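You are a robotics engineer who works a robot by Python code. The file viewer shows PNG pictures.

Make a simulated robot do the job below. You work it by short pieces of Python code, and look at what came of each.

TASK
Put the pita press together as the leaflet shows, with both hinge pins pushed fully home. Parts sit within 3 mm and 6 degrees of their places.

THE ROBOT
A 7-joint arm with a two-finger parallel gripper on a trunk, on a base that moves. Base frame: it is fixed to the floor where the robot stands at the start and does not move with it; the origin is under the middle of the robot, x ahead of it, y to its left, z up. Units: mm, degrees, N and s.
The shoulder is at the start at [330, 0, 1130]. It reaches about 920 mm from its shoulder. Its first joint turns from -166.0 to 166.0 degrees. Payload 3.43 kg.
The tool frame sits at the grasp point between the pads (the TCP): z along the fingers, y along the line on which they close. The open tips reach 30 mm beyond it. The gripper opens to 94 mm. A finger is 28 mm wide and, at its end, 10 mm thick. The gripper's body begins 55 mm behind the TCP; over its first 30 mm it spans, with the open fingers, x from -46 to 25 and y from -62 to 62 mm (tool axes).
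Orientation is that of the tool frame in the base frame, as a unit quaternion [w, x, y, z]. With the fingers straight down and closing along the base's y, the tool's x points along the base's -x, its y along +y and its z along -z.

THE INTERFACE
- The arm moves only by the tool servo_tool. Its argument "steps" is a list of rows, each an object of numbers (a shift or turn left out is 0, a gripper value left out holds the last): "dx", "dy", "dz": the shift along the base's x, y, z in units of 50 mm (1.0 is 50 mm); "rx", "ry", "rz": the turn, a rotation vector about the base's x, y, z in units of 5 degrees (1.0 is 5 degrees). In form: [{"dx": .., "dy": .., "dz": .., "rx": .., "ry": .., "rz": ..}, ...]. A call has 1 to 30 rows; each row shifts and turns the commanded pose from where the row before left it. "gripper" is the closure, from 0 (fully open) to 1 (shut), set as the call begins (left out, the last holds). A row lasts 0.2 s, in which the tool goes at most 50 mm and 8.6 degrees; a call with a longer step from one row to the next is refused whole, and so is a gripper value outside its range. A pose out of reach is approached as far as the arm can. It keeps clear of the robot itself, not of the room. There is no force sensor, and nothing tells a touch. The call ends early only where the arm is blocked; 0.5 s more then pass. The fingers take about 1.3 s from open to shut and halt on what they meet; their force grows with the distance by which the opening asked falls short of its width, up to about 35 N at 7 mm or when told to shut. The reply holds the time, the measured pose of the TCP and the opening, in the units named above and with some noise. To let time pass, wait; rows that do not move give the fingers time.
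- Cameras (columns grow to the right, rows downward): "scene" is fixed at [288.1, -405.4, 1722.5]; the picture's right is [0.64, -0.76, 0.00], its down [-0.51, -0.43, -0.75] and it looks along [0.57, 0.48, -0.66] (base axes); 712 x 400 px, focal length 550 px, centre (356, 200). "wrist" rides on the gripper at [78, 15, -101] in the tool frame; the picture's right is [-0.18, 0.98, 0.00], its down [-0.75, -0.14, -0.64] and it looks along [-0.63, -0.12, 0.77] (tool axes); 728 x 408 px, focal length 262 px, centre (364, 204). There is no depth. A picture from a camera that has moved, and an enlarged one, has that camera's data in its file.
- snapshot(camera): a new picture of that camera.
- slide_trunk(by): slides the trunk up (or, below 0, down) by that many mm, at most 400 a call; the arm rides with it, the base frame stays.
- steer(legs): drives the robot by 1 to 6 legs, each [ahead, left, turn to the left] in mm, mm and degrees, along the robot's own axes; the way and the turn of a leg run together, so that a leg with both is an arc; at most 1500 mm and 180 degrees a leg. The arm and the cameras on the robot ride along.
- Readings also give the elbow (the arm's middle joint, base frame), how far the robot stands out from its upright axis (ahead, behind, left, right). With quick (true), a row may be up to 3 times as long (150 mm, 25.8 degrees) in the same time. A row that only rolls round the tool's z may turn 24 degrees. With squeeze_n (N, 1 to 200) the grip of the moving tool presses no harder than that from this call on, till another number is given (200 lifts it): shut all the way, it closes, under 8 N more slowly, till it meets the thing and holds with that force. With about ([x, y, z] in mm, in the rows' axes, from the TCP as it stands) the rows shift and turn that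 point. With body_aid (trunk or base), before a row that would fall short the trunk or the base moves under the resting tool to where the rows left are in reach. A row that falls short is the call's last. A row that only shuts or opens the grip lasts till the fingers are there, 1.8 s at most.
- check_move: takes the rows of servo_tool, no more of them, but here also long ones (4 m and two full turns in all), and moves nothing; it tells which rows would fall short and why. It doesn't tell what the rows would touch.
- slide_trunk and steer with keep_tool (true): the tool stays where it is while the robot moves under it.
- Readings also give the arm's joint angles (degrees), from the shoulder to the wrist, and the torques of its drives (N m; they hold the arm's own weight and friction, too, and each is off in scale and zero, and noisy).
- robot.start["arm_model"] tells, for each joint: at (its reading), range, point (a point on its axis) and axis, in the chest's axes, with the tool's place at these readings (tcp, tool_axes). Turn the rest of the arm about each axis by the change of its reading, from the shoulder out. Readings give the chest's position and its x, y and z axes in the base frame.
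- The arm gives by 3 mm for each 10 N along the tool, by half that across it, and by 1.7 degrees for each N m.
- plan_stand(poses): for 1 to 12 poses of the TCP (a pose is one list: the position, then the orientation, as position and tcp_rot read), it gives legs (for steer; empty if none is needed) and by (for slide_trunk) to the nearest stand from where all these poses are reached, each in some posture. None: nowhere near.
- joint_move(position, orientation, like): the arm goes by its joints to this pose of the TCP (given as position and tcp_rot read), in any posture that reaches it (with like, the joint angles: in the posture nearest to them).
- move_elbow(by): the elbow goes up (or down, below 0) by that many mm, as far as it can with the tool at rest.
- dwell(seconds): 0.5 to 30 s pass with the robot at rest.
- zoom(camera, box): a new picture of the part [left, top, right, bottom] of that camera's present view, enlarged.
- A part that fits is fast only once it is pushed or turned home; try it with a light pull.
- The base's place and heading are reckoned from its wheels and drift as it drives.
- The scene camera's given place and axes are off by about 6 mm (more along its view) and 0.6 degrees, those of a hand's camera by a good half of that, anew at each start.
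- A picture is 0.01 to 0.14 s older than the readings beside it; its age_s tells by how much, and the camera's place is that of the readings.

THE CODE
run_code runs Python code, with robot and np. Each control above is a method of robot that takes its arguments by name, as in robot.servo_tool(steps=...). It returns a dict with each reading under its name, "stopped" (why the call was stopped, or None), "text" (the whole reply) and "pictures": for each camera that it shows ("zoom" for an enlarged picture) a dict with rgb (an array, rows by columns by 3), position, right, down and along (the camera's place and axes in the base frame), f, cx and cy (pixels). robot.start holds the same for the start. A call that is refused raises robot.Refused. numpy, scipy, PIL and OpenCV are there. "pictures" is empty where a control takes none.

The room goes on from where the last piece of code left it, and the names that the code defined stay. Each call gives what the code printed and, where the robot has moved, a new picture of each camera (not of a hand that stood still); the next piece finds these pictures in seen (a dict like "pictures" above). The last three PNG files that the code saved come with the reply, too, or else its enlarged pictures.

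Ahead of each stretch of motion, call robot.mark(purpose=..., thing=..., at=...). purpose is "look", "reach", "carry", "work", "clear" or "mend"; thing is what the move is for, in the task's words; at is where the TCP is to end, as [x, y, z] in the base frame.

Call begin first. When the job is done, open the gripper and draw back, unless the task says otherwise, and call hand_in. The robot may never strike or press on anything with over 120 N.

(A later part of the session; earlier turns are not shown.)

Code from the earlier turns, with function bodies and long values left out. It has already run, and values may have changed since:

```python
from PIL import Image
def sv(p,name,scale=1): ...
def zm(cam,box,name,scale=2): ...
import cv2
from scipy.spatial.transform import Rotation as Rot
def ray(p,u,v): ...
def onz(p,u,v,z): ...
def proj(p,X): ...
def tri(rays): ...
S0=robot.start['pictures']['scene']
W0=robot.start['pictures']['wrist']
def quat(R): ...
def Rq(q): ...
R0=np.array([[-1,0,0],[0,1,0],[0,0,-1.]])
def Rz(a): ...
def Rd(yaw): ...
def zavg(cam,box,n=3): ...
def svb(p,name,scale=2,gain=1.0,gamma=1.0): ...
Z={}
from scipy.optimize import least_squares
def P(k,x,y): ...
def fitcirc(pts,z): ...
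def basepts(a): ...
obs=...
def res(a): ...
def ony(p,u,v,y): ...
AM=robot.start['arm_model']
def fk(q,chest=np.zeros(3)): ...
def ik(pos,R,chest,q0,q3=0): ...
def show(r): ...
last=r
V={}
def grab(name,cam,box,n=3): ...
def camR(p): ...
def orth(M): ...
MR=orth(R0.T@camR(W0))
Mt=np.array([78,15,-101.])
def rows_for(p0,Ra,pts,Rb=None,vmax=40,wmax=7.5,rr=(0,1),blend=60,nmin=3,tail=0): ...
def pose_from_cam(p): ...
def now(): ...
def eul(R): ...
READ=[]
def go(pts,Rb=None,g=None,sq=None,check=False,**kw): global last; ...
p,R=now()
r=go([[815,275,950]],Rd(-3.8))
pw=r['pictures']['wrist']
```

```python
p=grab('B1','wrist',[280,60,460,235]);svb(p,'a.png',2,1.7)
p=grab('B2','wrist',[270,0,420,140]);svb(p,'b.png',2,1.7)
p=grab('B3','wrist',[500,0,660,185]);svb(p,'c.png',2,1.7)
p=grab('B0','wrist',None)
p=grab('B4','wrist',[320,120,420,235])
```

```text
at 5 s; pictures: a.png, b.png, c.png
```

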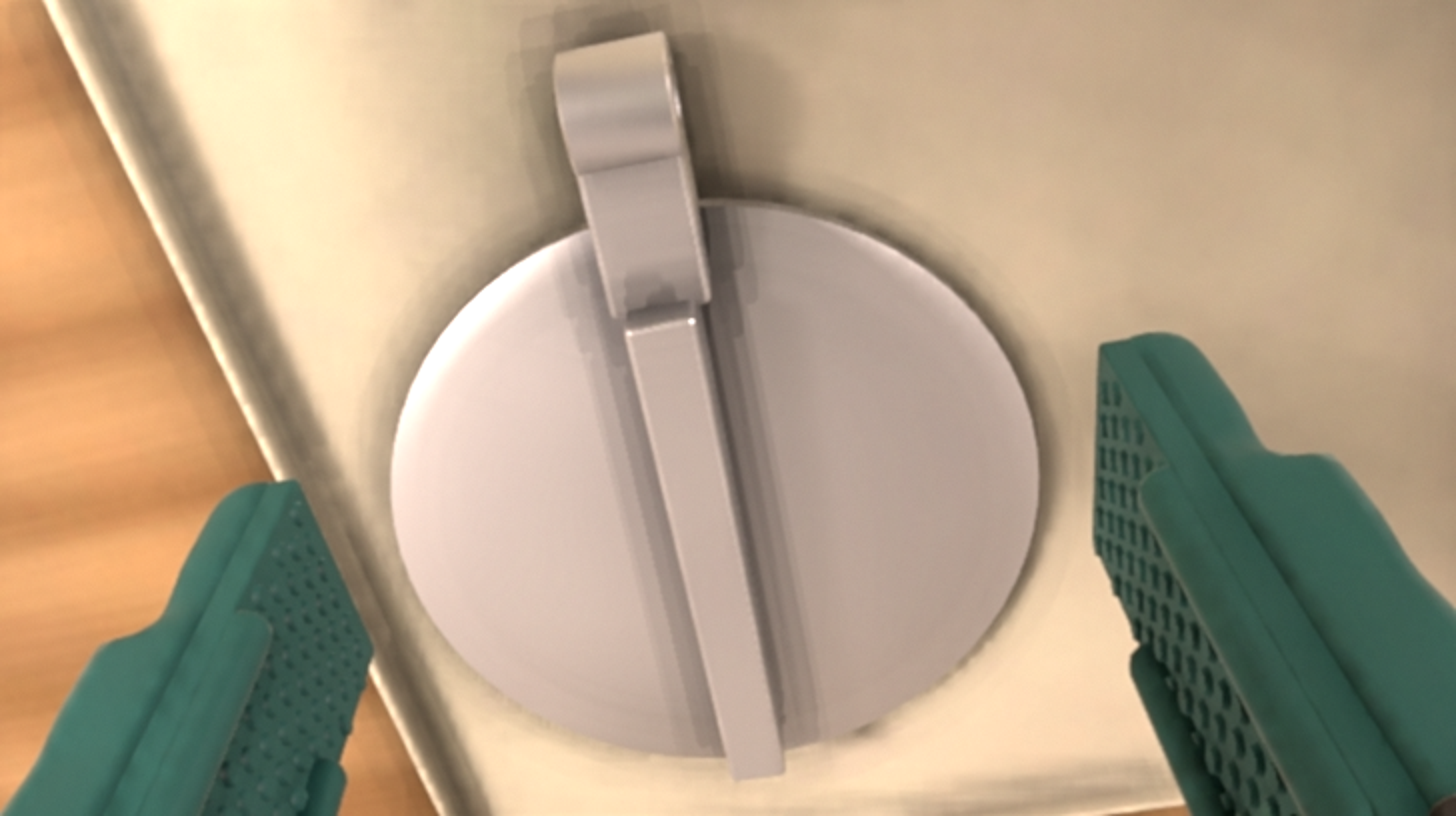

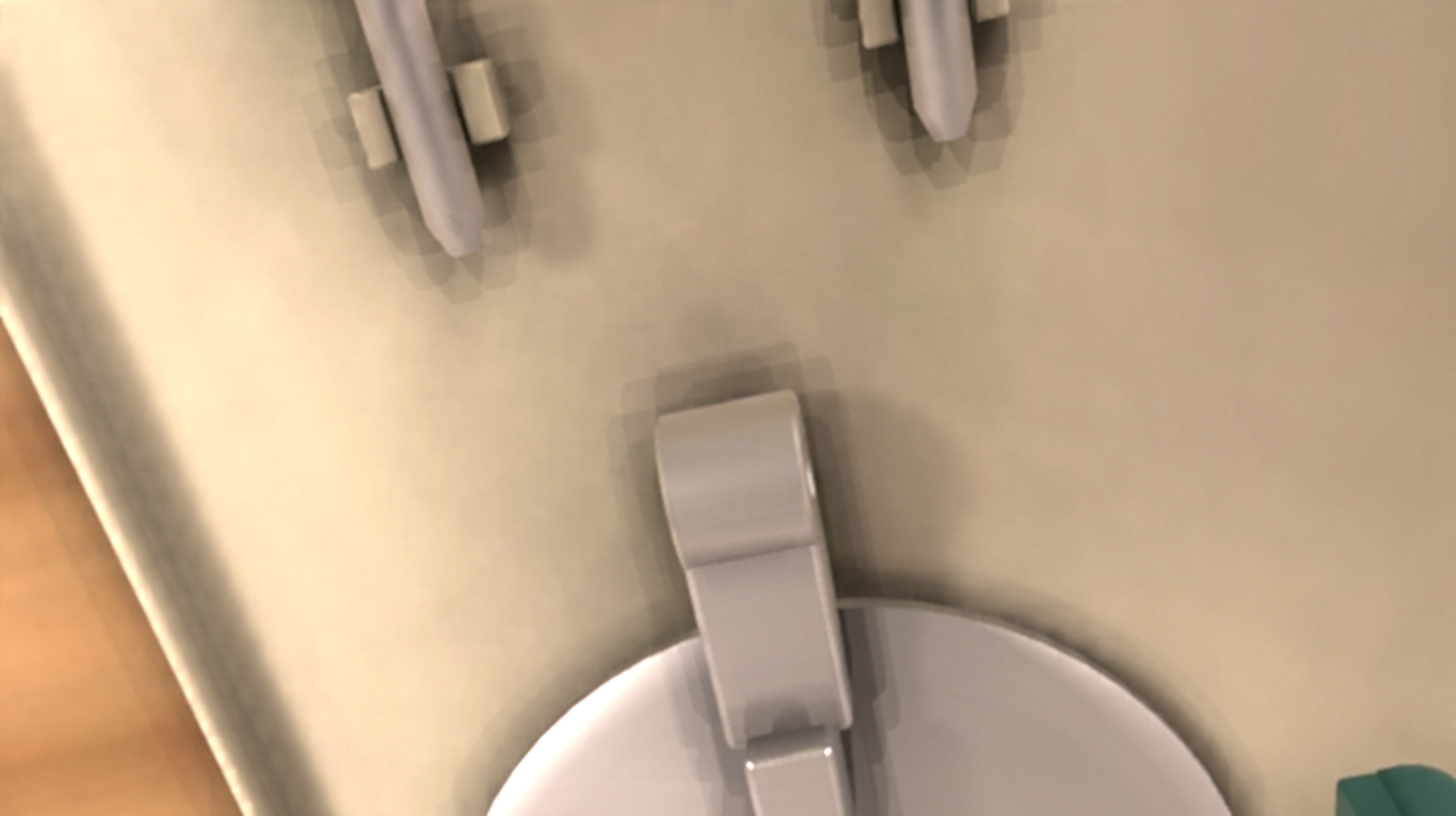

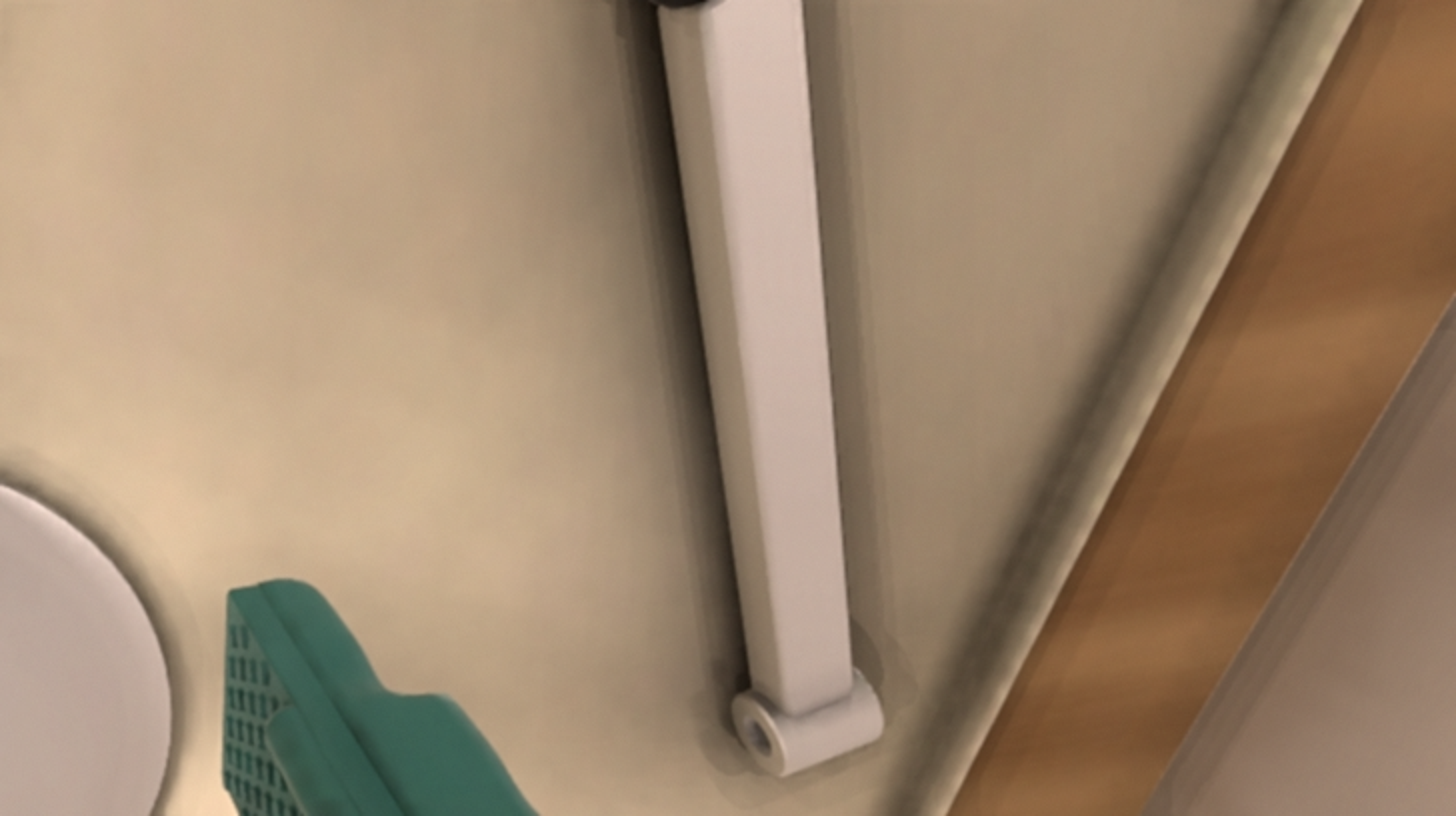

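```python
for k in Z: Z[k]['cam']='scene'; V[k]=Z[k]
OBS=[]
def ob(pt,view,x,y,s=2.0): OBS.append((pt,view,x/2,y/2,s/2))
for pt,l in dict(ribNL=[('lid',402,433),('B1',696,319),('A1',618,743)],ribNR=[('lid',450,470),('B1',626,332),('A1',546,749)],
  ribFL=[('lid',888,103),('B1',785,774)],ribFR=[('lid',933,139),('B1',733,781)],
  cRm=[('pins',1030,500),('A1',277,351),('B2',373,128)],cRp=[('A1',359,342),('B2',483,101)],cLm=[('pins',681,208),('A1',657,311)],
  tipR=[('pins',1087,394),('B2',460,250)],tipL=[('pins',740,108),('B2',948,136)],
  headR=[('pins',702,676),('A1',253,154)],headL=[('pins',357,375),('A1',653,111)],levE=[('lever',972,86),('B3',757,738)]).items():
    for v,x,y in l: ob(pt,v,x,y,2.5)
FOBS=[('B1',296,480,1,-1,94.2),('B1',1099,346,1,1,94.2),('B1',372,645,-1,-1,94.2),('B1',1093,548,-1,1,94.2)]
def station(v): return v[0] if V[v]['cam']=='wrist' else None
CAL=dict(w=np.zeros(6),s=np.zeros(6),st={})
def cal(p,w=None,s=None,st=None):
    w=CAL['w'] if w is None else w; s=CAL['s'] if s is None else s
    q=dict(p);C=orth(camR(p));o=np.array(p['position'],float)
    if p['cam']=='scene':
        C=Rot.from_rotvec(np.radians(s[3:])).as_matrix()@C;o=o+s[:3]
    else:
        t,R=pose_from_cam(p)
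        if st is not None: t=t+st[:3];R=Rot.from_rotvec(np.radians(st[3:])).as_matrix()@R
        o=t+R@(Mt+w[:3]);C=R@Rot.from_rotvec(np.radians(w[3:])).as_matrix()@MR
    q['position']=o;q['right'],q['down'],q['along']=C.T;return q
def toolcam(p,w=None):
    w=CAL['w'] if w is None else w
    q=dict(p);q['position']=Mt+w[:3];q['right'],q['down'],q['along']=(Rot.from_rotvec(np.radians(w[3:])).as_matrix()@MR).T;return q
def bundle():
    pts=sorted({o[0] for o in OBS});sts=sorted({station(o[1]) for o in OBS}-{None})
    X0=[tri([ray(cal(V[v]),x,y) for p_,v,x,y,s in OBS if p_==p])[0] for p in pts]
    x0=np.r_[CAL['w'],CAL['s'],8,30,np.zeros(6*len(sts)),np.ravel(X0)]
    def un(x): return x[:6],x[6:12],x[12:14],dict(zip(sts,x[14:14+6*len(sts)].reshape(-1,6))),dict(zip(pts,x[14+6*len(sts):].reshape(-1,3)))
    def f(x):
        w,s,fg,st,X=un(x);r=[];cams={}
        for p,v,u,vv,sg in OBS:
            if v not in cams: cams[v]=cal(V[v],w,s,st.get(station(v)))
            r+=list((proj(cams[v],X[p])-[u,vv])/sg)
        for v,u,vv,sx,sy,wd in FOBS:
            r+=list((proj(toolcam(V[v],w),[sx*fg[0],sy*wd/2,fg[1]])-[u/2,vv/2])/2)
        r+=list(w/np.r_[[2.5]*3,[.3]*3])+list(s/np.r_[[7]*3,[.5]*3])+[(fg[1]-30)/0.7]
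        for k in st: r+=list(st[k]/np.r_[[.4]*3,[.1]*3])
        return np.array(r)
    r=least_squares(f,x0);w,s,fg,st,X=un(r.x);CAL.update(w=w,s=s,st=st)
    cov=np.linalg.inv(r.jac.T@r.jac);sd=np.sqrt(np.diag(cov))
    print('w',w.round(2),sd[:6].round(2),'\ns',s.round(2),'fg',fg.round(2),'rms',np.sqrt(np.mean(r.fun**2)).round(2),'max',np.abs(r.fun).max().round(2))
    print('finger res',r.fun[2*len(OBS):2*len(OBS)+2*len(FOBS)].round(1))
    for i,k in enumerate(X): print(k,X[k].round(1),sd[14+6*len(sts)+3*i:][:3].round(1))
    return X
X=bundle()
```

```text
w [ 1.4  -1.01  3.37 -0.08  0.16 -0.31] [0.6  0.51 0.93 0.19 0.18 0.14] 
s [ 9.45  5.98 -5.83 -0.29  0.05  0.  ] fg [13.32 29.68] rms 0.46 max 1.35
finger res [ 0.1 -0.2 -0.3  0.1  0.5  1.2 -0.2 -1.2]
cLm [745.  296.8 810.1] [0.9 0.8 1.7]
cRm [741.3 231.6 810.7] [0.8 0.8 1.6]
cRp [741.9 246.2 810.5] [0.8 0.8 1.7]
headL [703.3 306.  810.5] [0.9 0.8 1.7]
headR [699.9 241.1 810.8] [0.9 0.9 1.7]
levE [937.4 475.3 802.9] [5.1 5.1 6.5]
ribFL [953.8 262.5 825.6] [1.8 0.9 2.3]
ribFR [952.3 249.  825.7] [1.7 0.9 2.2]
ribNL [829.8 270.2 826.5] [1.  0.7 1.9]
ribNR [829.1 256.7 826.4] [1.  0.7 1.9]
tipL [759.8 302.9 811. ] [0.8 0.7 1.8]
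tipR [756.1 237.5 811.8] [0.8 0.8 1.7]
at 5 s; pictures: none, as the robot has not moved
```

```python
def C(v): return cal(V[v],st=CAL['st'].get(station(v)))
from scipy.ndimage import map_coordinates,gaussian_filter
def edge_along(p,Xs,Ns,rng=2.0,sig=1.0,mode='abs',chan=None):
    # for 3D points Xs with 3D normals Ns find the strongest edge within +-rng mm
    img=np.asarray(p['rgb'],float);out=[]
    im=np.stack([gaussian_filter(img[...,c],sig) for c in range(3)],-1)
    ts=np.linspace(-rng,rng,81)
    for X_,N in zip(Xs,Ns):
        uv=proj(p,X_[None]+ts[:,None]*N[None])
        if uv.min()<2 or uv[:,0].max()>img.shape[1]-2 or uv[:,1].max()>img.shape[0]-2: out.append((np.nan,np.nan,np.nan,0));continue
        pr=np.stack([map_coordinates(im[...,c],[uv[:,1]-.5,uv[:,0]-.5],order=1) for c in range(3)],-1)
        if chan is not None: g=np.gradient(pr@np.array(chan,float))
        else: g=np.linalg.norm(np.gradient(pr,axis=0),axis=1)
        g=gaussian_filter(g,1.5);i=np.argmax(g);out.append((ts[i],*uv[i],g[i]))
    return np.array(out)
def overlay(p,curves,name,scale=2,gain=1.5,gamma=1.0,pts=None):
    a=(np.clip(np.asarray(p['rgb'],float)/255*gain,0,1)**gamma*255).astype(np.uint8)
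    a=np.ascontiguousarray(cv2.resize(a,None,fx=scale,fy=scale,interpolation=cv2.INTER_CUBIC))
    for c in curves:
        col=(0,255,0)
        if isinstance(c,tuple): c,col=c
        uv=proj(p,np.array(c))*scale-.5
        cv2.polylines(a,[np.round(uv*16).astype(np.int32)],False,col,1,cv2.LINE_AA,4)
    if pts is not None:
        for u,v in pts:
            if np.isfinite(u): cv2.circle(a,(int((u*scale-.5)*16),int((v*scale-.5)*16)),32,(0,0,255),-1,cv2.LINE_AA,4)
    Image.fromarray(a).save(name)
dp={'lid':[(286,395),(700,94),(1072,350),(660,657),(430,600),(400,194),(1000,192),(900,599)],'B1':[(391,490),(1039,475),(650,754),(850,229),(500,273),(450,652),(960,665)],'A1':[(270,800),(400,655),(660,603),(850,645),(1015,790)]}
def f(a): return np.array([np.linalg.norm(onz(C(v),x/2,y/2,a[2])[:2]-a[:2])-a[3] for v in dp for x,y in dp[v]])
r=least_squares(f,[890,260,805,75]);print(r.x.round(1),r.fun.round(1))
th=np.linspace(0,2*np.pi,200)
circ=lambda c,R_: np.array(c)+R_*np.stack([np.cos(th),np.sin(th),0*th],1)
rib=[X[k] for k in('ribNL','ribNR','ribFR','ribFL','ribNL')]
overlay(C('B1'),[circ(r.x[:3],r.x[3]),rib],'a.png');overlay(C('lid'),[circ(r.x[:3],r.x[3]),rib],'b.png')
LID0=r.x.copy()
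```

```text
[891.  259.4 804.3  75.7] [-0.1 -0.9 -0.6 -0.8 -1.5 -0.8  0.2 -0.3  0.1 -0.  -0.3  0.4  0.8  1.6
  0.4  0.  -0.4  0.3  1.   0.7]
at 5 s; pictures: a.png, b.png
```

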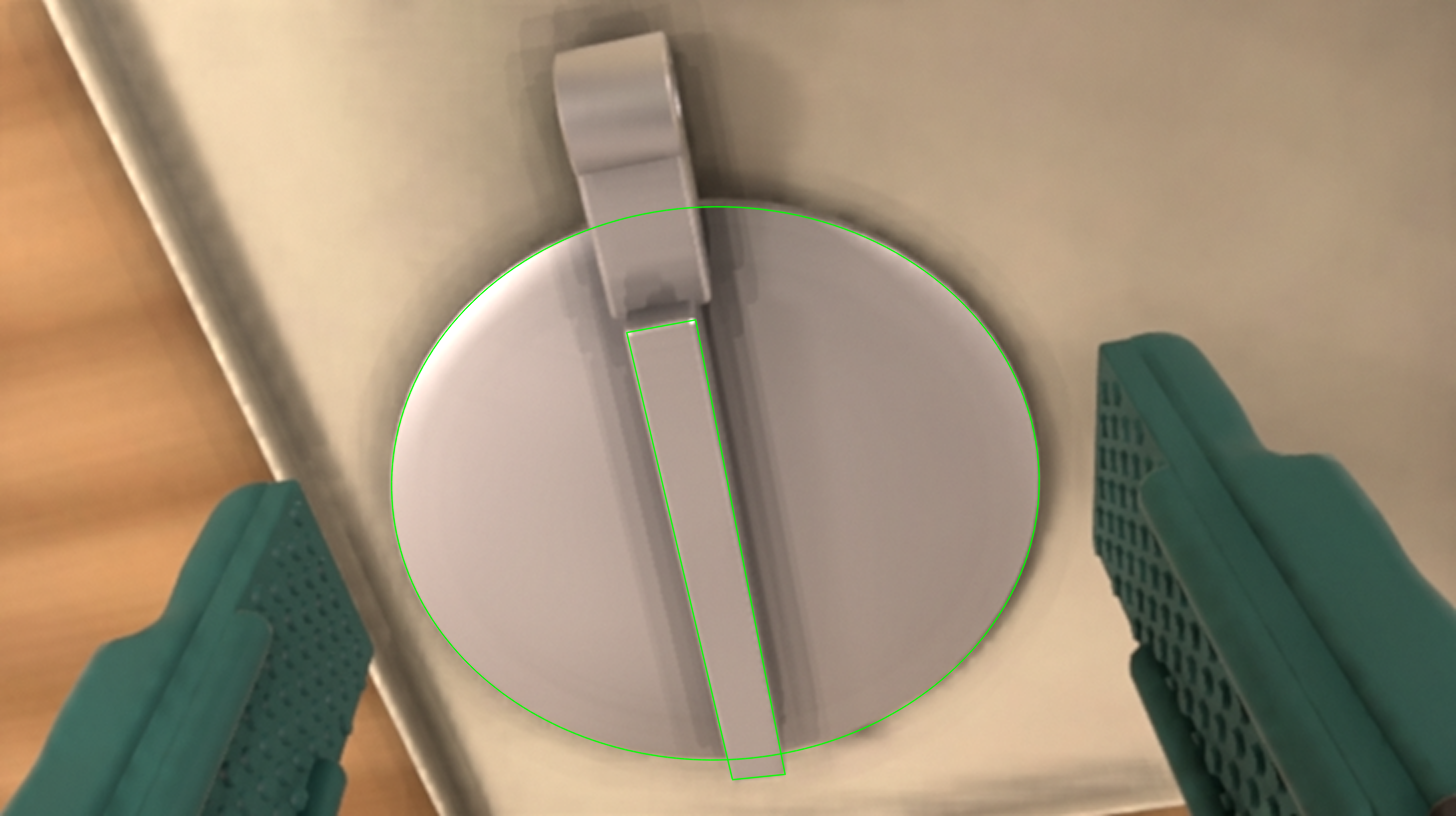

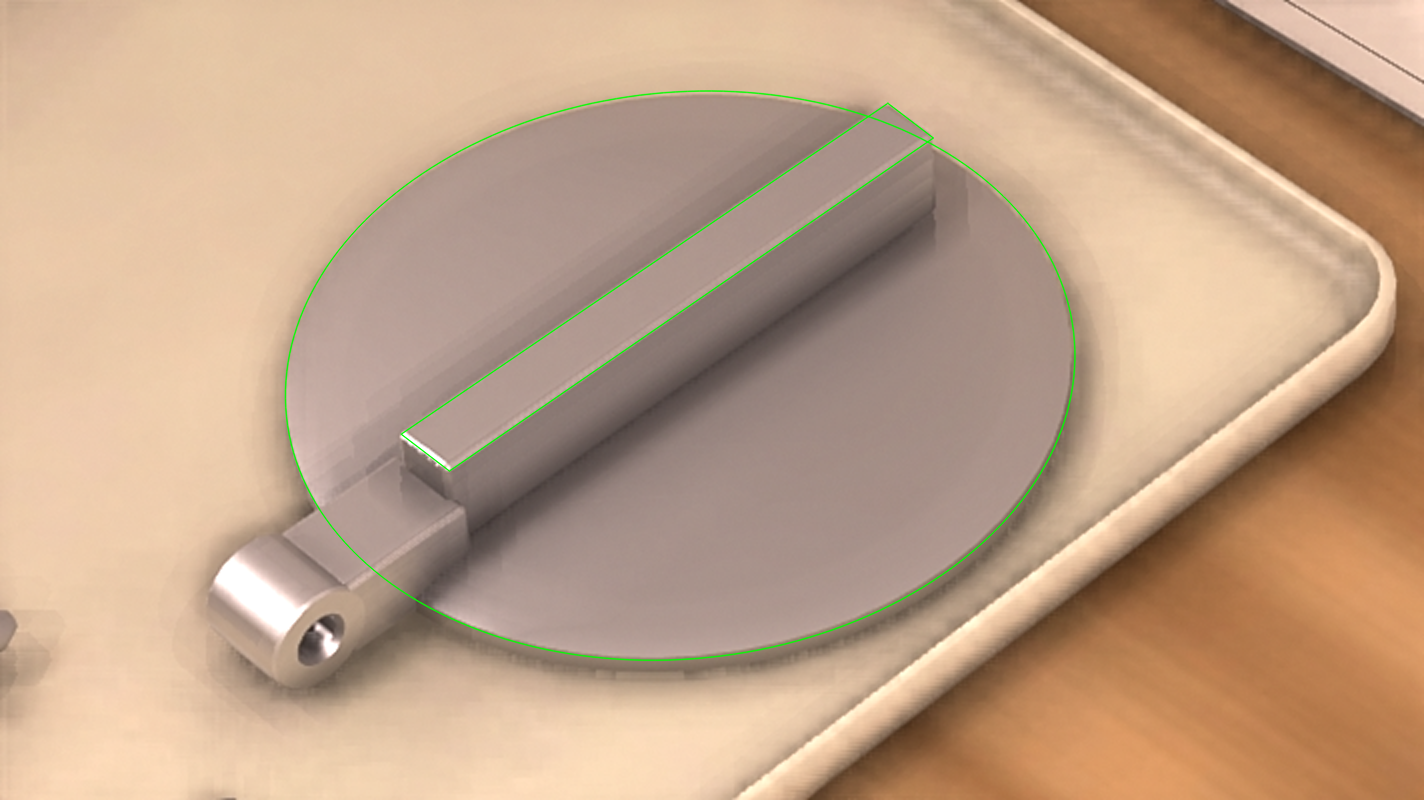

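```python
robot.mark(purpose='reach',thing='top plate (lid) by its rib',at=[869,261,842])
r=go([[869,260.9,890],[869,260.9,842]],Rd(-3.6),g=0.55,vmax=25,blend=40)
p=grab('C0','wrist',None)
p=grab('C1','wrist',[200,0,520,260]);svb(p,'a.png',2,1.7)
p=grab('C2','wrist',[270,0,420,110]);svb(p,'b.png',2,1.7)
```

```text
t 7.2 pos [868.8, 260.2, 842.8] rot [0.001, 0.033, 0.999, 0.0] w 42.2 stopped None
  q [-96.3, 86.7, 100.6, 110.9, -83.0, -81.2, -11.6] tau [0.03, 16.69, -10.21, -0.53, -0.75, -0.14, -0.09] elbow [563.1, 371.7, 1103.3] base [236.4, -0.9, 0.1] chest [567.9, 1.3, 1131.0]
  n 7 cam-pose [869.26 259.39 843.17] [ 0.07 -0.06 -3.79] err [ 0.26 -1.51  1.17]
at 7 s; pictures: scene, wrist, a.png, b.png
```

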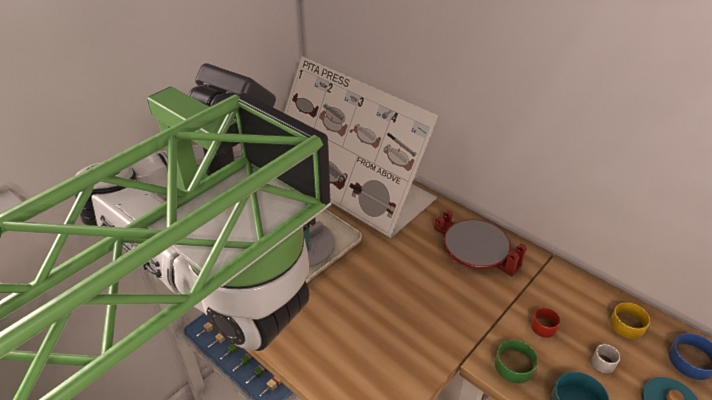

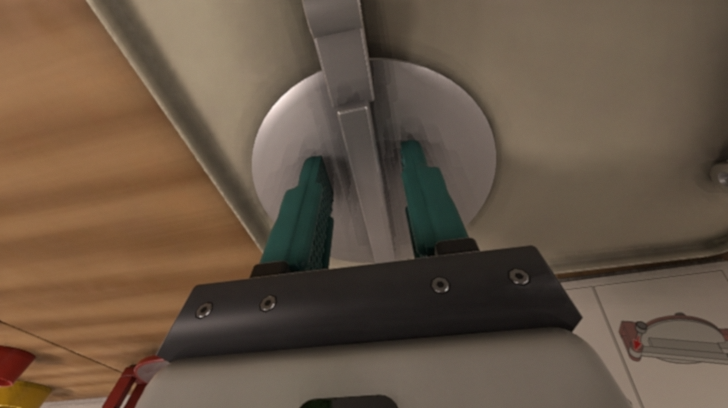

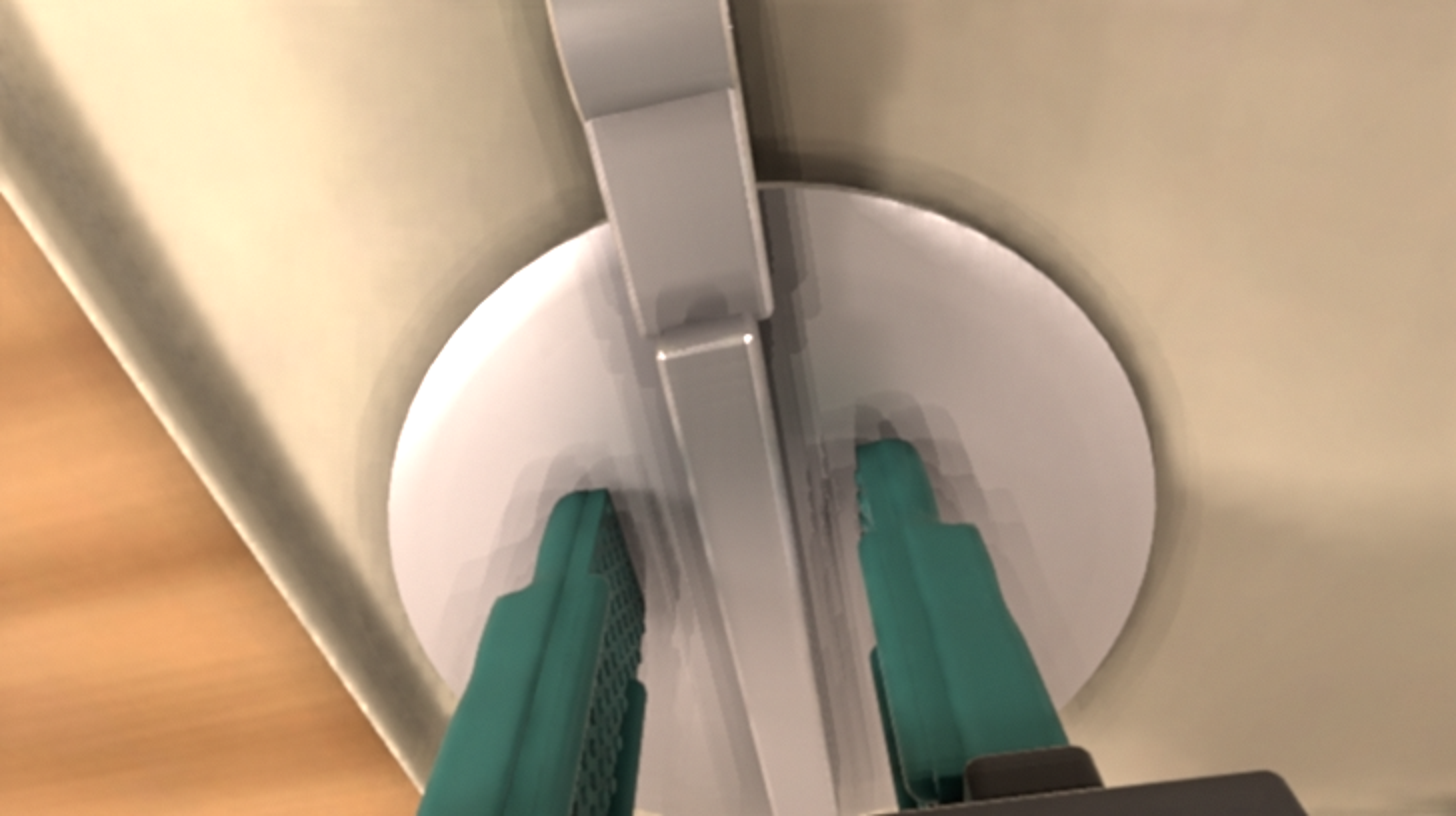

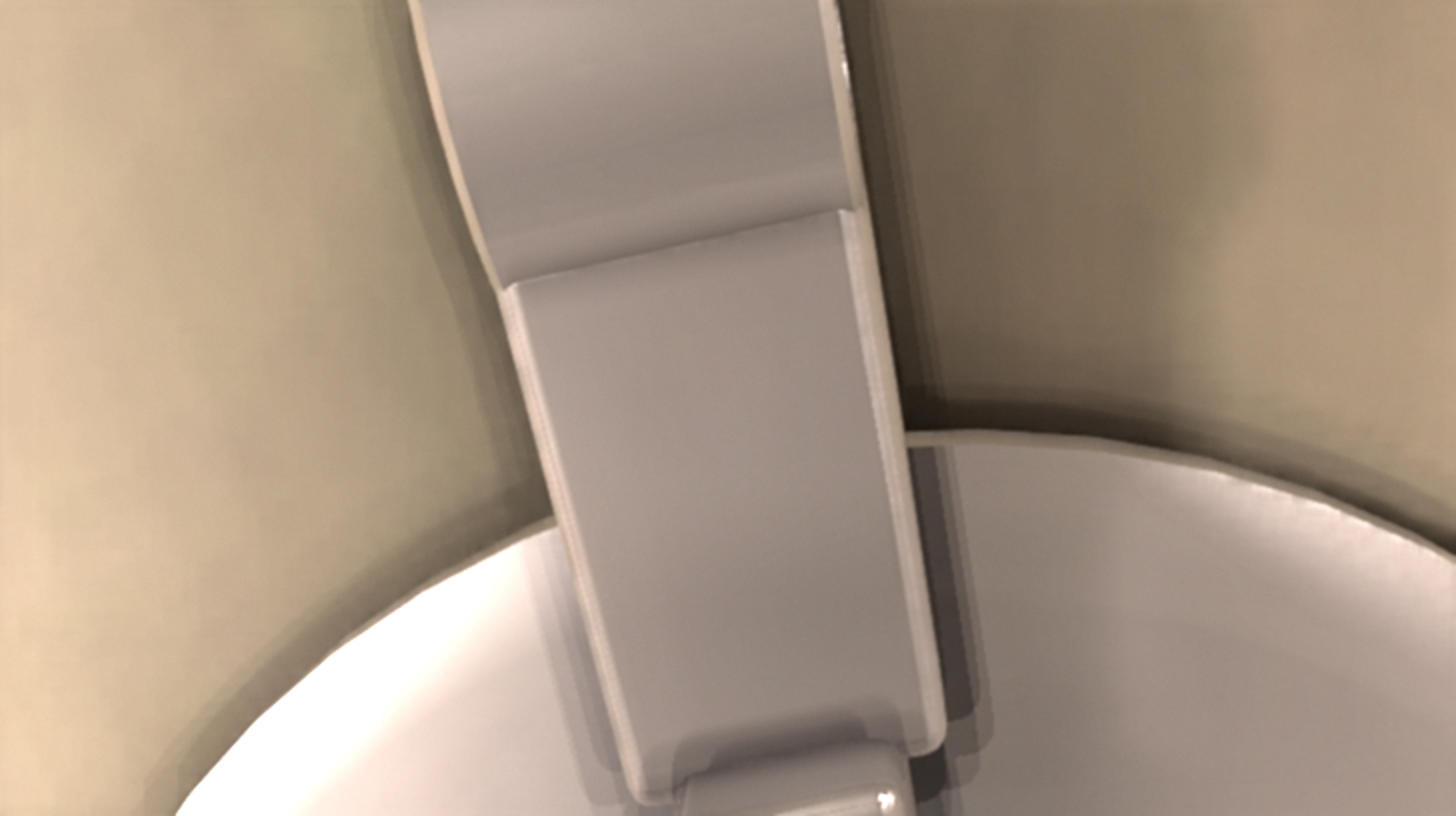

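```python
for pt,l in dict(ribNL=[('C1',753,338)],ribNR=[('C1',657,356)],nkR=[('C2',505,289),('B2',687,569),('A1',501,613),('lid',347,586)],nkL=[('C2',853,210),('B2',818,543),('A1',604,603),('lid',284,535)]).items():
    for v,x,y in l: ob(pt,v,x,y,2.5)
FOBS+=[('C1',607,489,1,-1,42.2),('C1',857,447,1,1,42.2)]
X=bundle()
dp['C1']=[(389,515),(1156,490),(900,205),(500,288),(1060,290),(430,670),(1110,660)]
def f(a): return np.array([np.linalg.norm(onz(C(v),x/2,y/2,a[2])[:2]-a[:2])-a[3] for v in dp for x,y in dp[v]])
r=least_squares(f,[890,260,805,75]);print(r.x.round(1),r.fun.round(1));LID0=r.x.copy()
print(CAL['st'])
rib=[X[k] for k in('ribNL','ribNR','ribFR','ribFL','ribNL')]
overlay(C('C1'),[circ(r.x[:3],r.x[3]),rib],'a.png')
p=grab('sC','scene',[285,205,370,280]);svb(p,'b.png',2,1.7)
```

```text
w [ 1.63 -1.29  3.67 -0.15  0.02 -0.34] [0.53 0.41 0.9  0.16 0.14 0.13] 
s [10.03  6.03 -7.44 -0.24  0.    0.03] fg [13.32 29.64] rms 0.5 max 1.47
finger res [ 0.1 -0.1 -0.1  0.1  0.4  1.2 -0.  -1.2  0.7 -0.3 -1.3  0.1]
cLm [745.6 297.2 810.4] [0.7 0.6 1.5]
cRm [741.9 232.  810.9] [0.6 0.6 1.4]
cRp [742.6 246.5 810.8] [0.6 0.6 1.5]
headL [704.  306.3 810.7] [0.7 0.6 1.5]
headR [700.5 241.5 811. ] [0.7 0.7 1.5]
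levE [937.4 475.  804.2] [4.7 4.7 6.1]
nkL [802.8 274.7 818.9] [0.6 0.4 1.5]
nkR [801.6 255.9 819.4] [0.6 0.5 1.5]
ribFL [954.  262.7 826.3] [1.5 0.8 2.1]
ribFR [952.6 249.3 826.4] [1.5 0.8 2. ]
ribNL [830.3 270.4 827. ] [0.8 0.5 1.6]
ribNR [829.6 256.9 827. ] [0.7 0.5 1.6]
tipL [760.4 303.1 811.5] [0.6 0.6 1.6]
tipR [756.7 237.8 812.1] [0.6 0.6 1.5]
[891.3 259.7 805.3  75.7] [-0.4 -1.2 -0.6 -0.6 -1.5 -1.2 -0.1 -0.1 -0.2 -0.3 -0.5  0.2  0.6  1.2
  0.2 -0.4 -0.5  0.4  1.1  0.9 -0.   0.2 -0.1  0.1  0.1  1.4  1.3]
{'A': array([-0.14102939,  0.08576107, -0.02109864,  0.03551881,  0.02318403,
        0.003285  ]), 'B': array([ 0.32835982, -0.00667294,  0.08463835,  0.00721377, -0.03715412,
       -0.01178205]), 'C': array([-0.22009271, -0.09876638, -0.03924103, -0.00569694,  0.00450421,
        0.01585746])}
at 7 s; pictures: a.png, b.png
```

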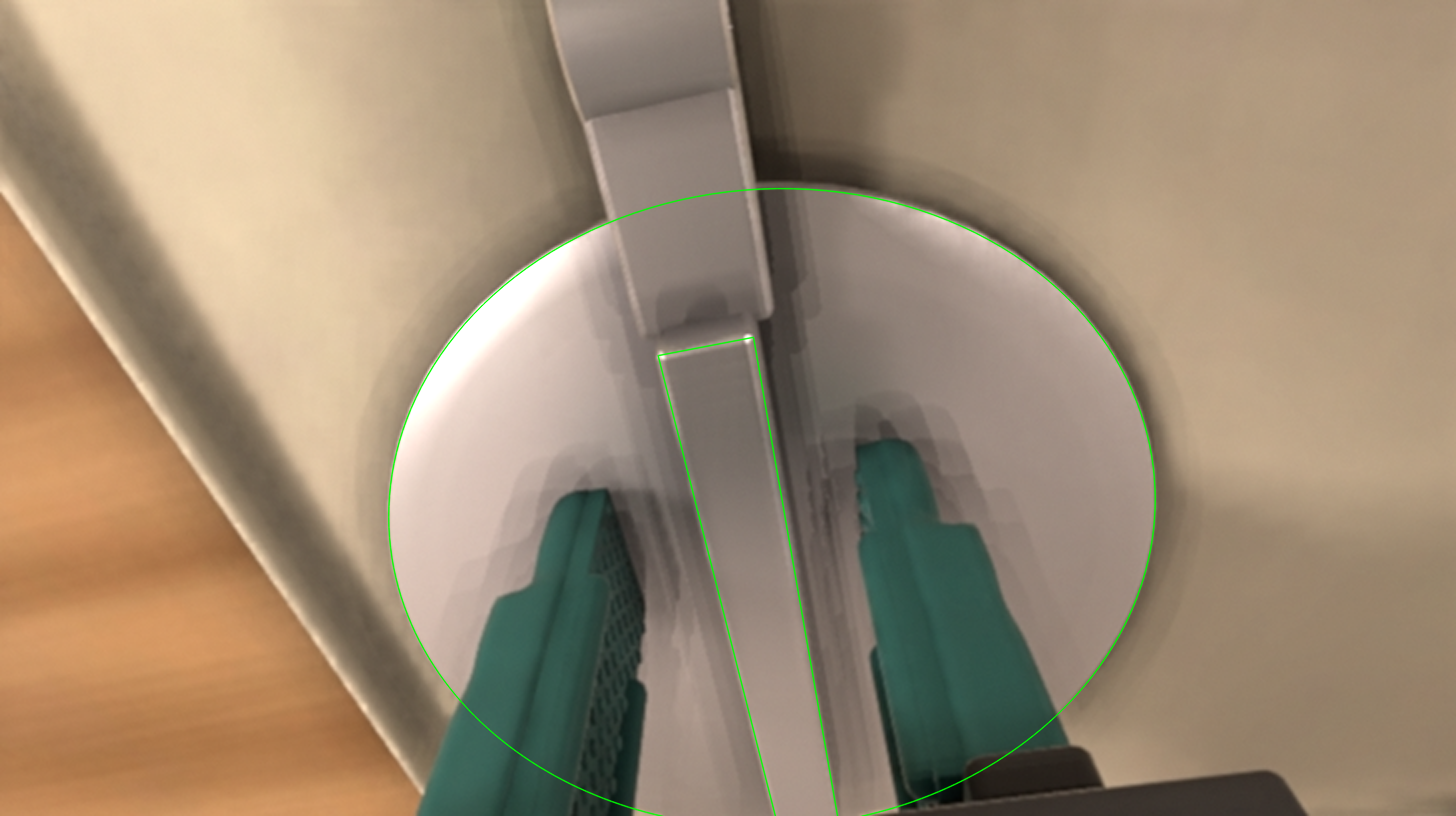

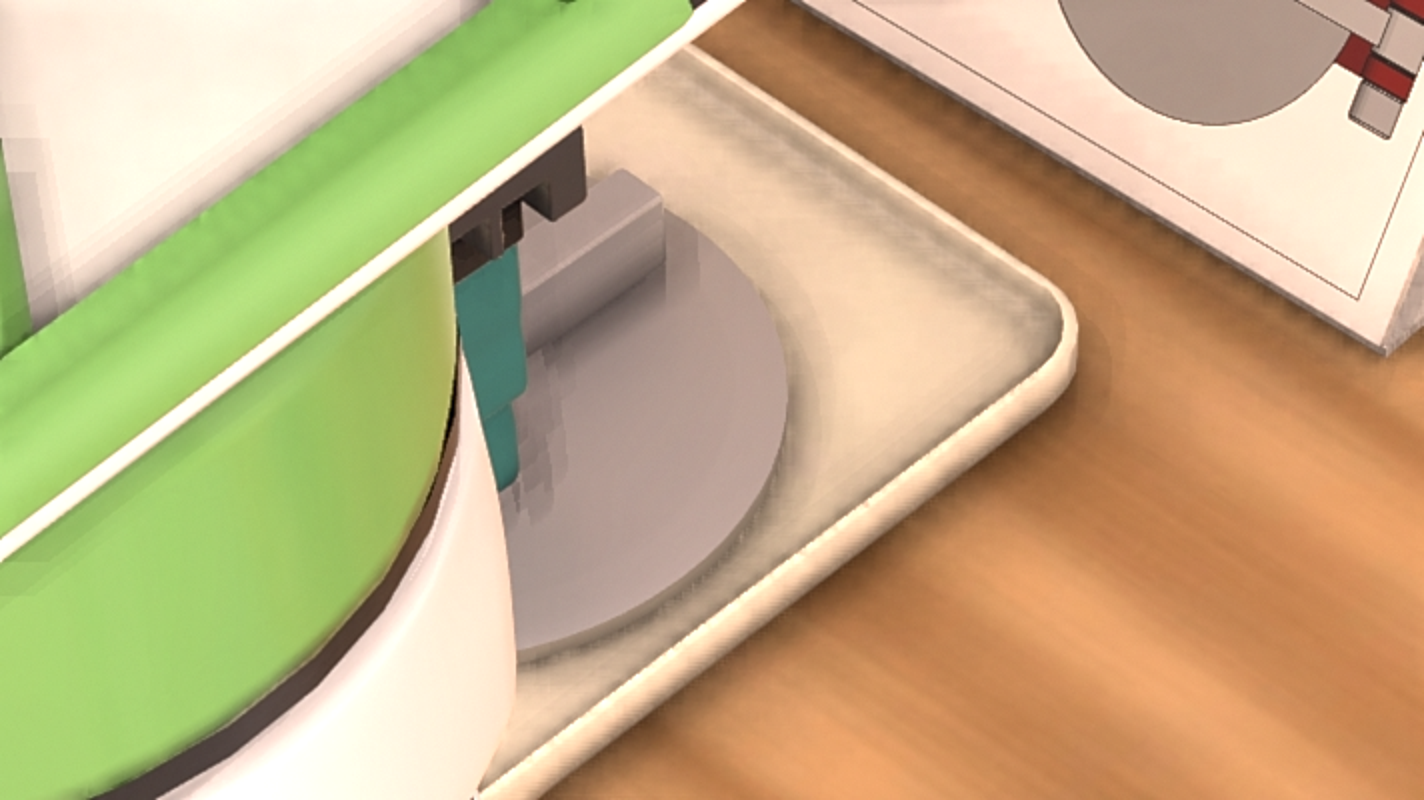

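```python
def step(d=(0,0,0),rot=(0,0,0),n=1,tail=0,g=None,sq=None,about=None):
    global last
    rows=[dict(dx=d[0]/50/n,dy=d[1]/50/n,dz=d[2]/50/n,rx=rot[0]/5/n,ry=rot[1]/5/n,rz=rot[2]/5/n) for _ in range(n)]
    rows=[{k:float(v) for k,v in r.items()} for r in rows]+[dict(dx=0.0)]*tail
    a={}
    if g is not None:a['gripper']=g
    if sq is not None:a['squeeze_n']=sq
    if about is not None:a['about']=[float(x) for x in about]
    last=robot.servo_tool(steps=rows,**a);show(last)
    p,R=now();READ.append((last['position'],last['tcp_rot'],p,R));print('  cam-pose',p.round(2),eul(R));return last
r=step((0,1.4,-3),(0,0,0.2),n=1,tail=5,g=1.0)
p=grab('D0','wrist',None)
p=grab('D1','wrist',[200,0,520,260]);svb(p,'a.png',2,1.7)
p=grab('D2','wrist',[270,0,420,110])
```

```text
t 8.6 pos [868.4, 263.0, 840.7] rot [0.001, 0.033, 0.999, 0.0] w 13.9 stopped None
  q [-96.5, 86.5, 100.8, 110.4, -82.8, -81.1, -11.0] tau [0.2, 15.97, -8.85, 0.5, -0.3, -0.19, -0.12] elbow [560.9, 371.9, 1102.0] base [236.4, -0.9, 0.1] chest [567.8, 1.3, 1131.0]
  cam-pose [868.11 263.28 840.68] [-0.08  0.03 -3.69]
at 9 s; pictures: scene, wrist, a.png
```

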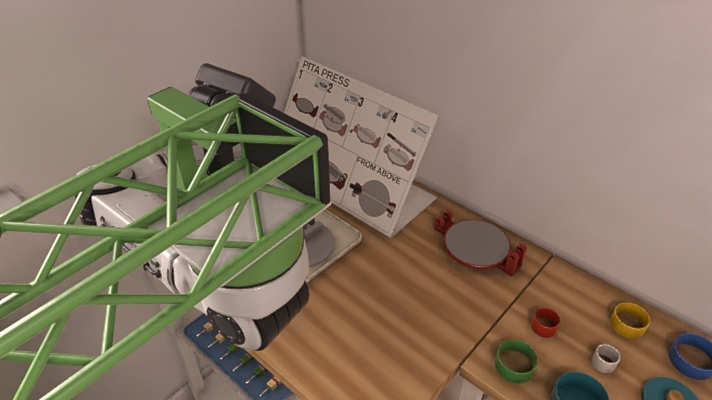

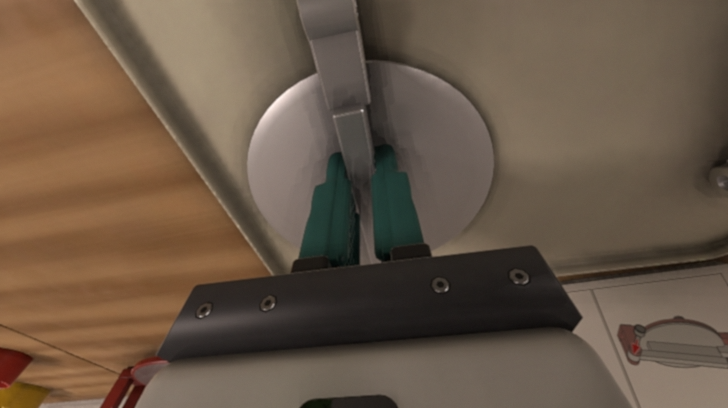

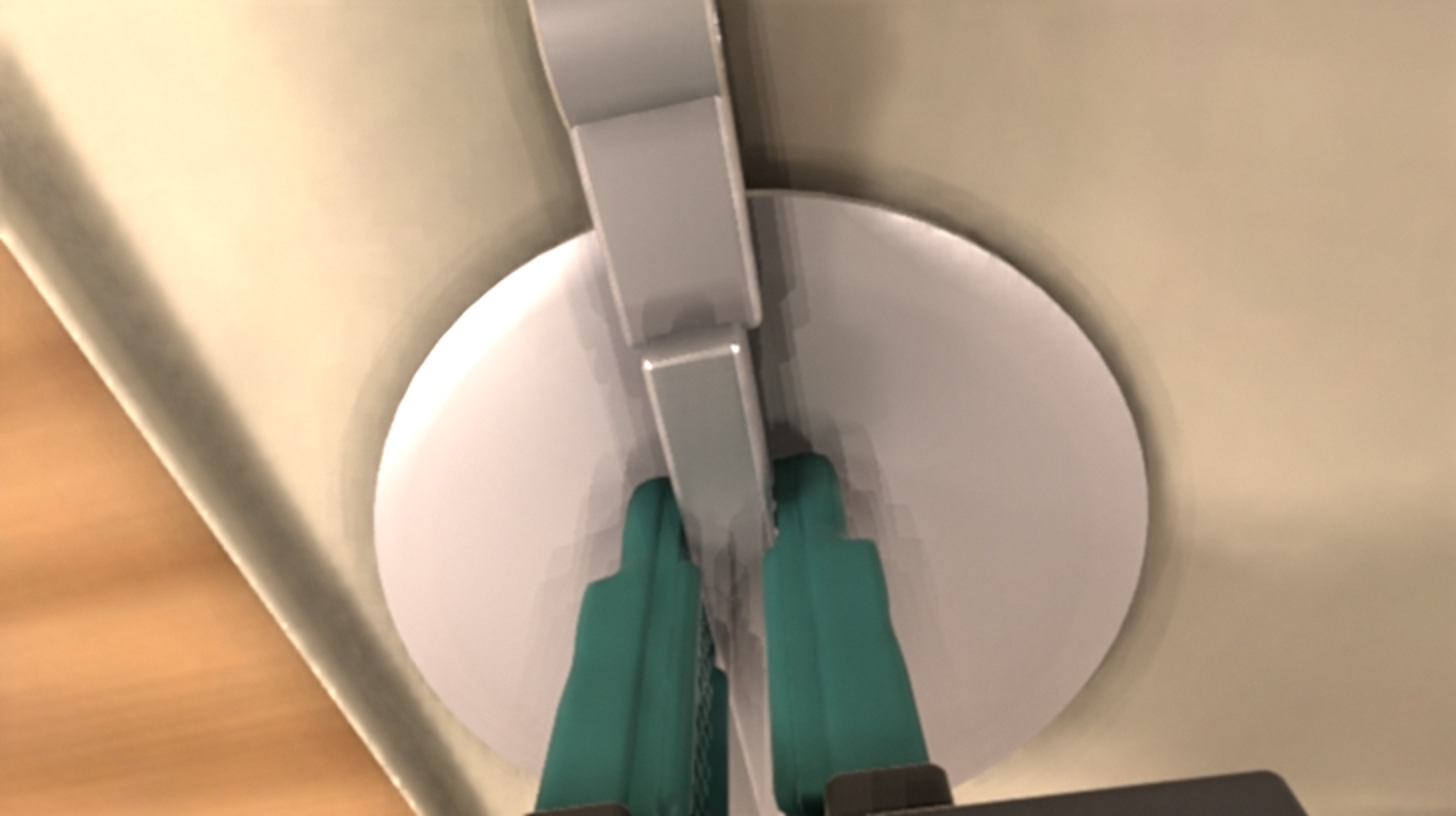

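```python
def fitbase(zt):
    obs2=[(k,x,y,f) for k,x,y,f in obs[:4]]+[('low',460,555,lambda a:(-a[6],a[8],zt)),('tall',652,738,lambda a:(-a[6],-a[8],zt)),('tall',843,548,lambda a:(a[6],-a[8],zt))]+obs[7:]
    cams={k:C(k) for k in ('low','tall','base')}
    dd=[('base',342,345),('base',640,144),('base',1040,440),('base',735,640),('base',400,491),('base',900,213),('low',900,473),('tall',500,391)]
    def res(a):
        T=basepts(a);r=[]
        for k,x,y,f in obs2: r+=list((proj(cams[k],T(*f(a)))-[x/2,y/2])*1300/Z[k]['f'])
        for k,u,v in dd: r.append(np.linalg.norm(onz(cams[k],u/2,v/2,a[11])[:2]-a[:2])-a[10])
        return np.array(r)
    r=least_squares(res,[1130,-55,0,95,840,870,25,12,110,815,72,825]);return r.x
for zt in (796,798,800): print(zt,fitbase(zt).round(1))
V['S0']=dict(S0,cam='scene');cs=C('S0')
a=onz(cs,782/2,475/2,797);print(a,ony(cs,875/2,231/2,a[1]-2))
print('wall',onz(cs,1106/2,511/2,797),onz(cs,873/2,397/2,797))
go([[868,258,915],[950,25,935],[1135,-28,925],[1145,-30,895]],Rd(-93.8),check=True,rr=(0.12,0.85),vmax=38,blend=80)
```

```text
796 [1145.3  -50.1   -3.6   96.3  825.2  849.2   20.4   10.8  106.6  807.8
   71.6  814.3]
798 [1143.5  -50.9   -3.6   96.1  827.1  851.1   20.4   10.8  106.4  809.8
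   71.5  816.3]
800 [1141.6  -51.6   -3.6   95.9  829.   853.    20.3   10.7  106.2  811.7
   71.3  818.3]
[1042.54484524  117.84974772  797.        ] [1185.34295522  115.84974772 1063.21543088]
wall [1234.64658166 -196.35819758  797.        ] [1226.55550486  114.08845113  797.        ]
27 every row is in reach
at 9 s; pictures: scene, wrist
```

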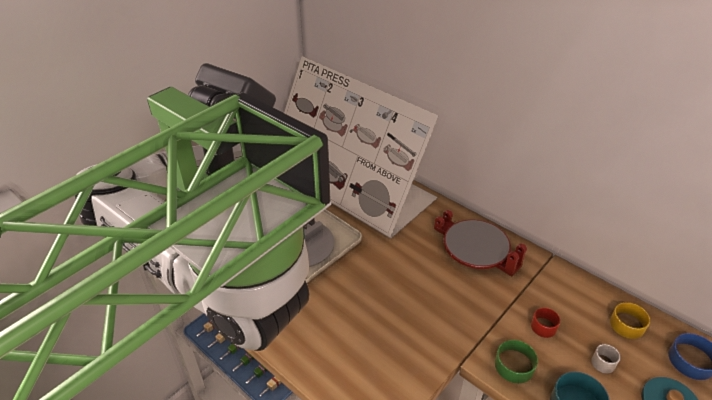

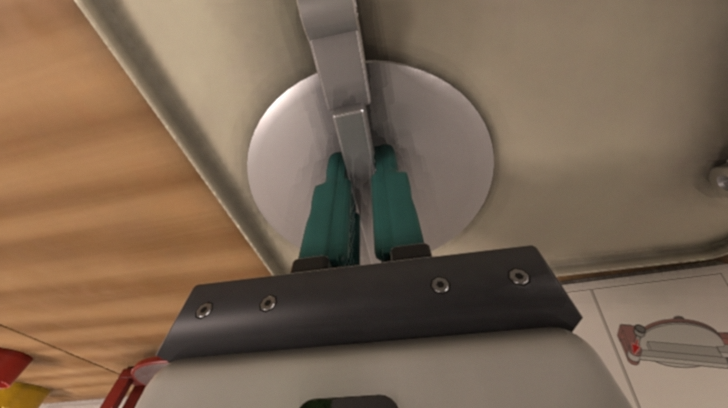

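```python
robot.mark(purpose='carry',thing='top plate (lid) onto the press base',at=[1145,-29,856])
r=go([[868,258,915],[950,25,935],[1135,-28,925],[1145,-29,892]],Rd(-93.7),rr=(0.12,0.85),vmax=38,blend=80)
p=grab('E0','wrist',None)
p=grab('E1','wrist',[200,0,520,260]);svb(p,'a.png',2,1.7)
p=grab('E2','wrist',[255,0,420,110]);svb(p,'b.png',2,1.9)
p=grab('sE','scene',[420,180,540,285]);svb(p,'c.png',2,1.7,0.8)
```

```text
t 10.2 pos [870.6, 256.0, 888.0] rot [-0.002, 0.033, 0.999, 0.001] w 13.9 stopped stopped in row 6: the arm was blocked (arm near the robot's body); the commanded pose is now the measured one
  q [-96.3, 91.7, 95.1, 112.7, -89.5, -84.7, -12.5] tau [0.68, 18.13, -12.66, -0.88, -1.15, -0.08, -0.12] elbow [561.8, 374.6, 1123.6] base [236.4, -0.9, 0.1] chest [566.8, 0.5, 1116.1]
  n 27 cam-pose [869.84 254.84 887.65] [ 0.12  0.09 -3.68] err [-275.16  283.84   -4.35]
at 10 s; pictures: scene, wrist, a.png, b.png, c.png
```

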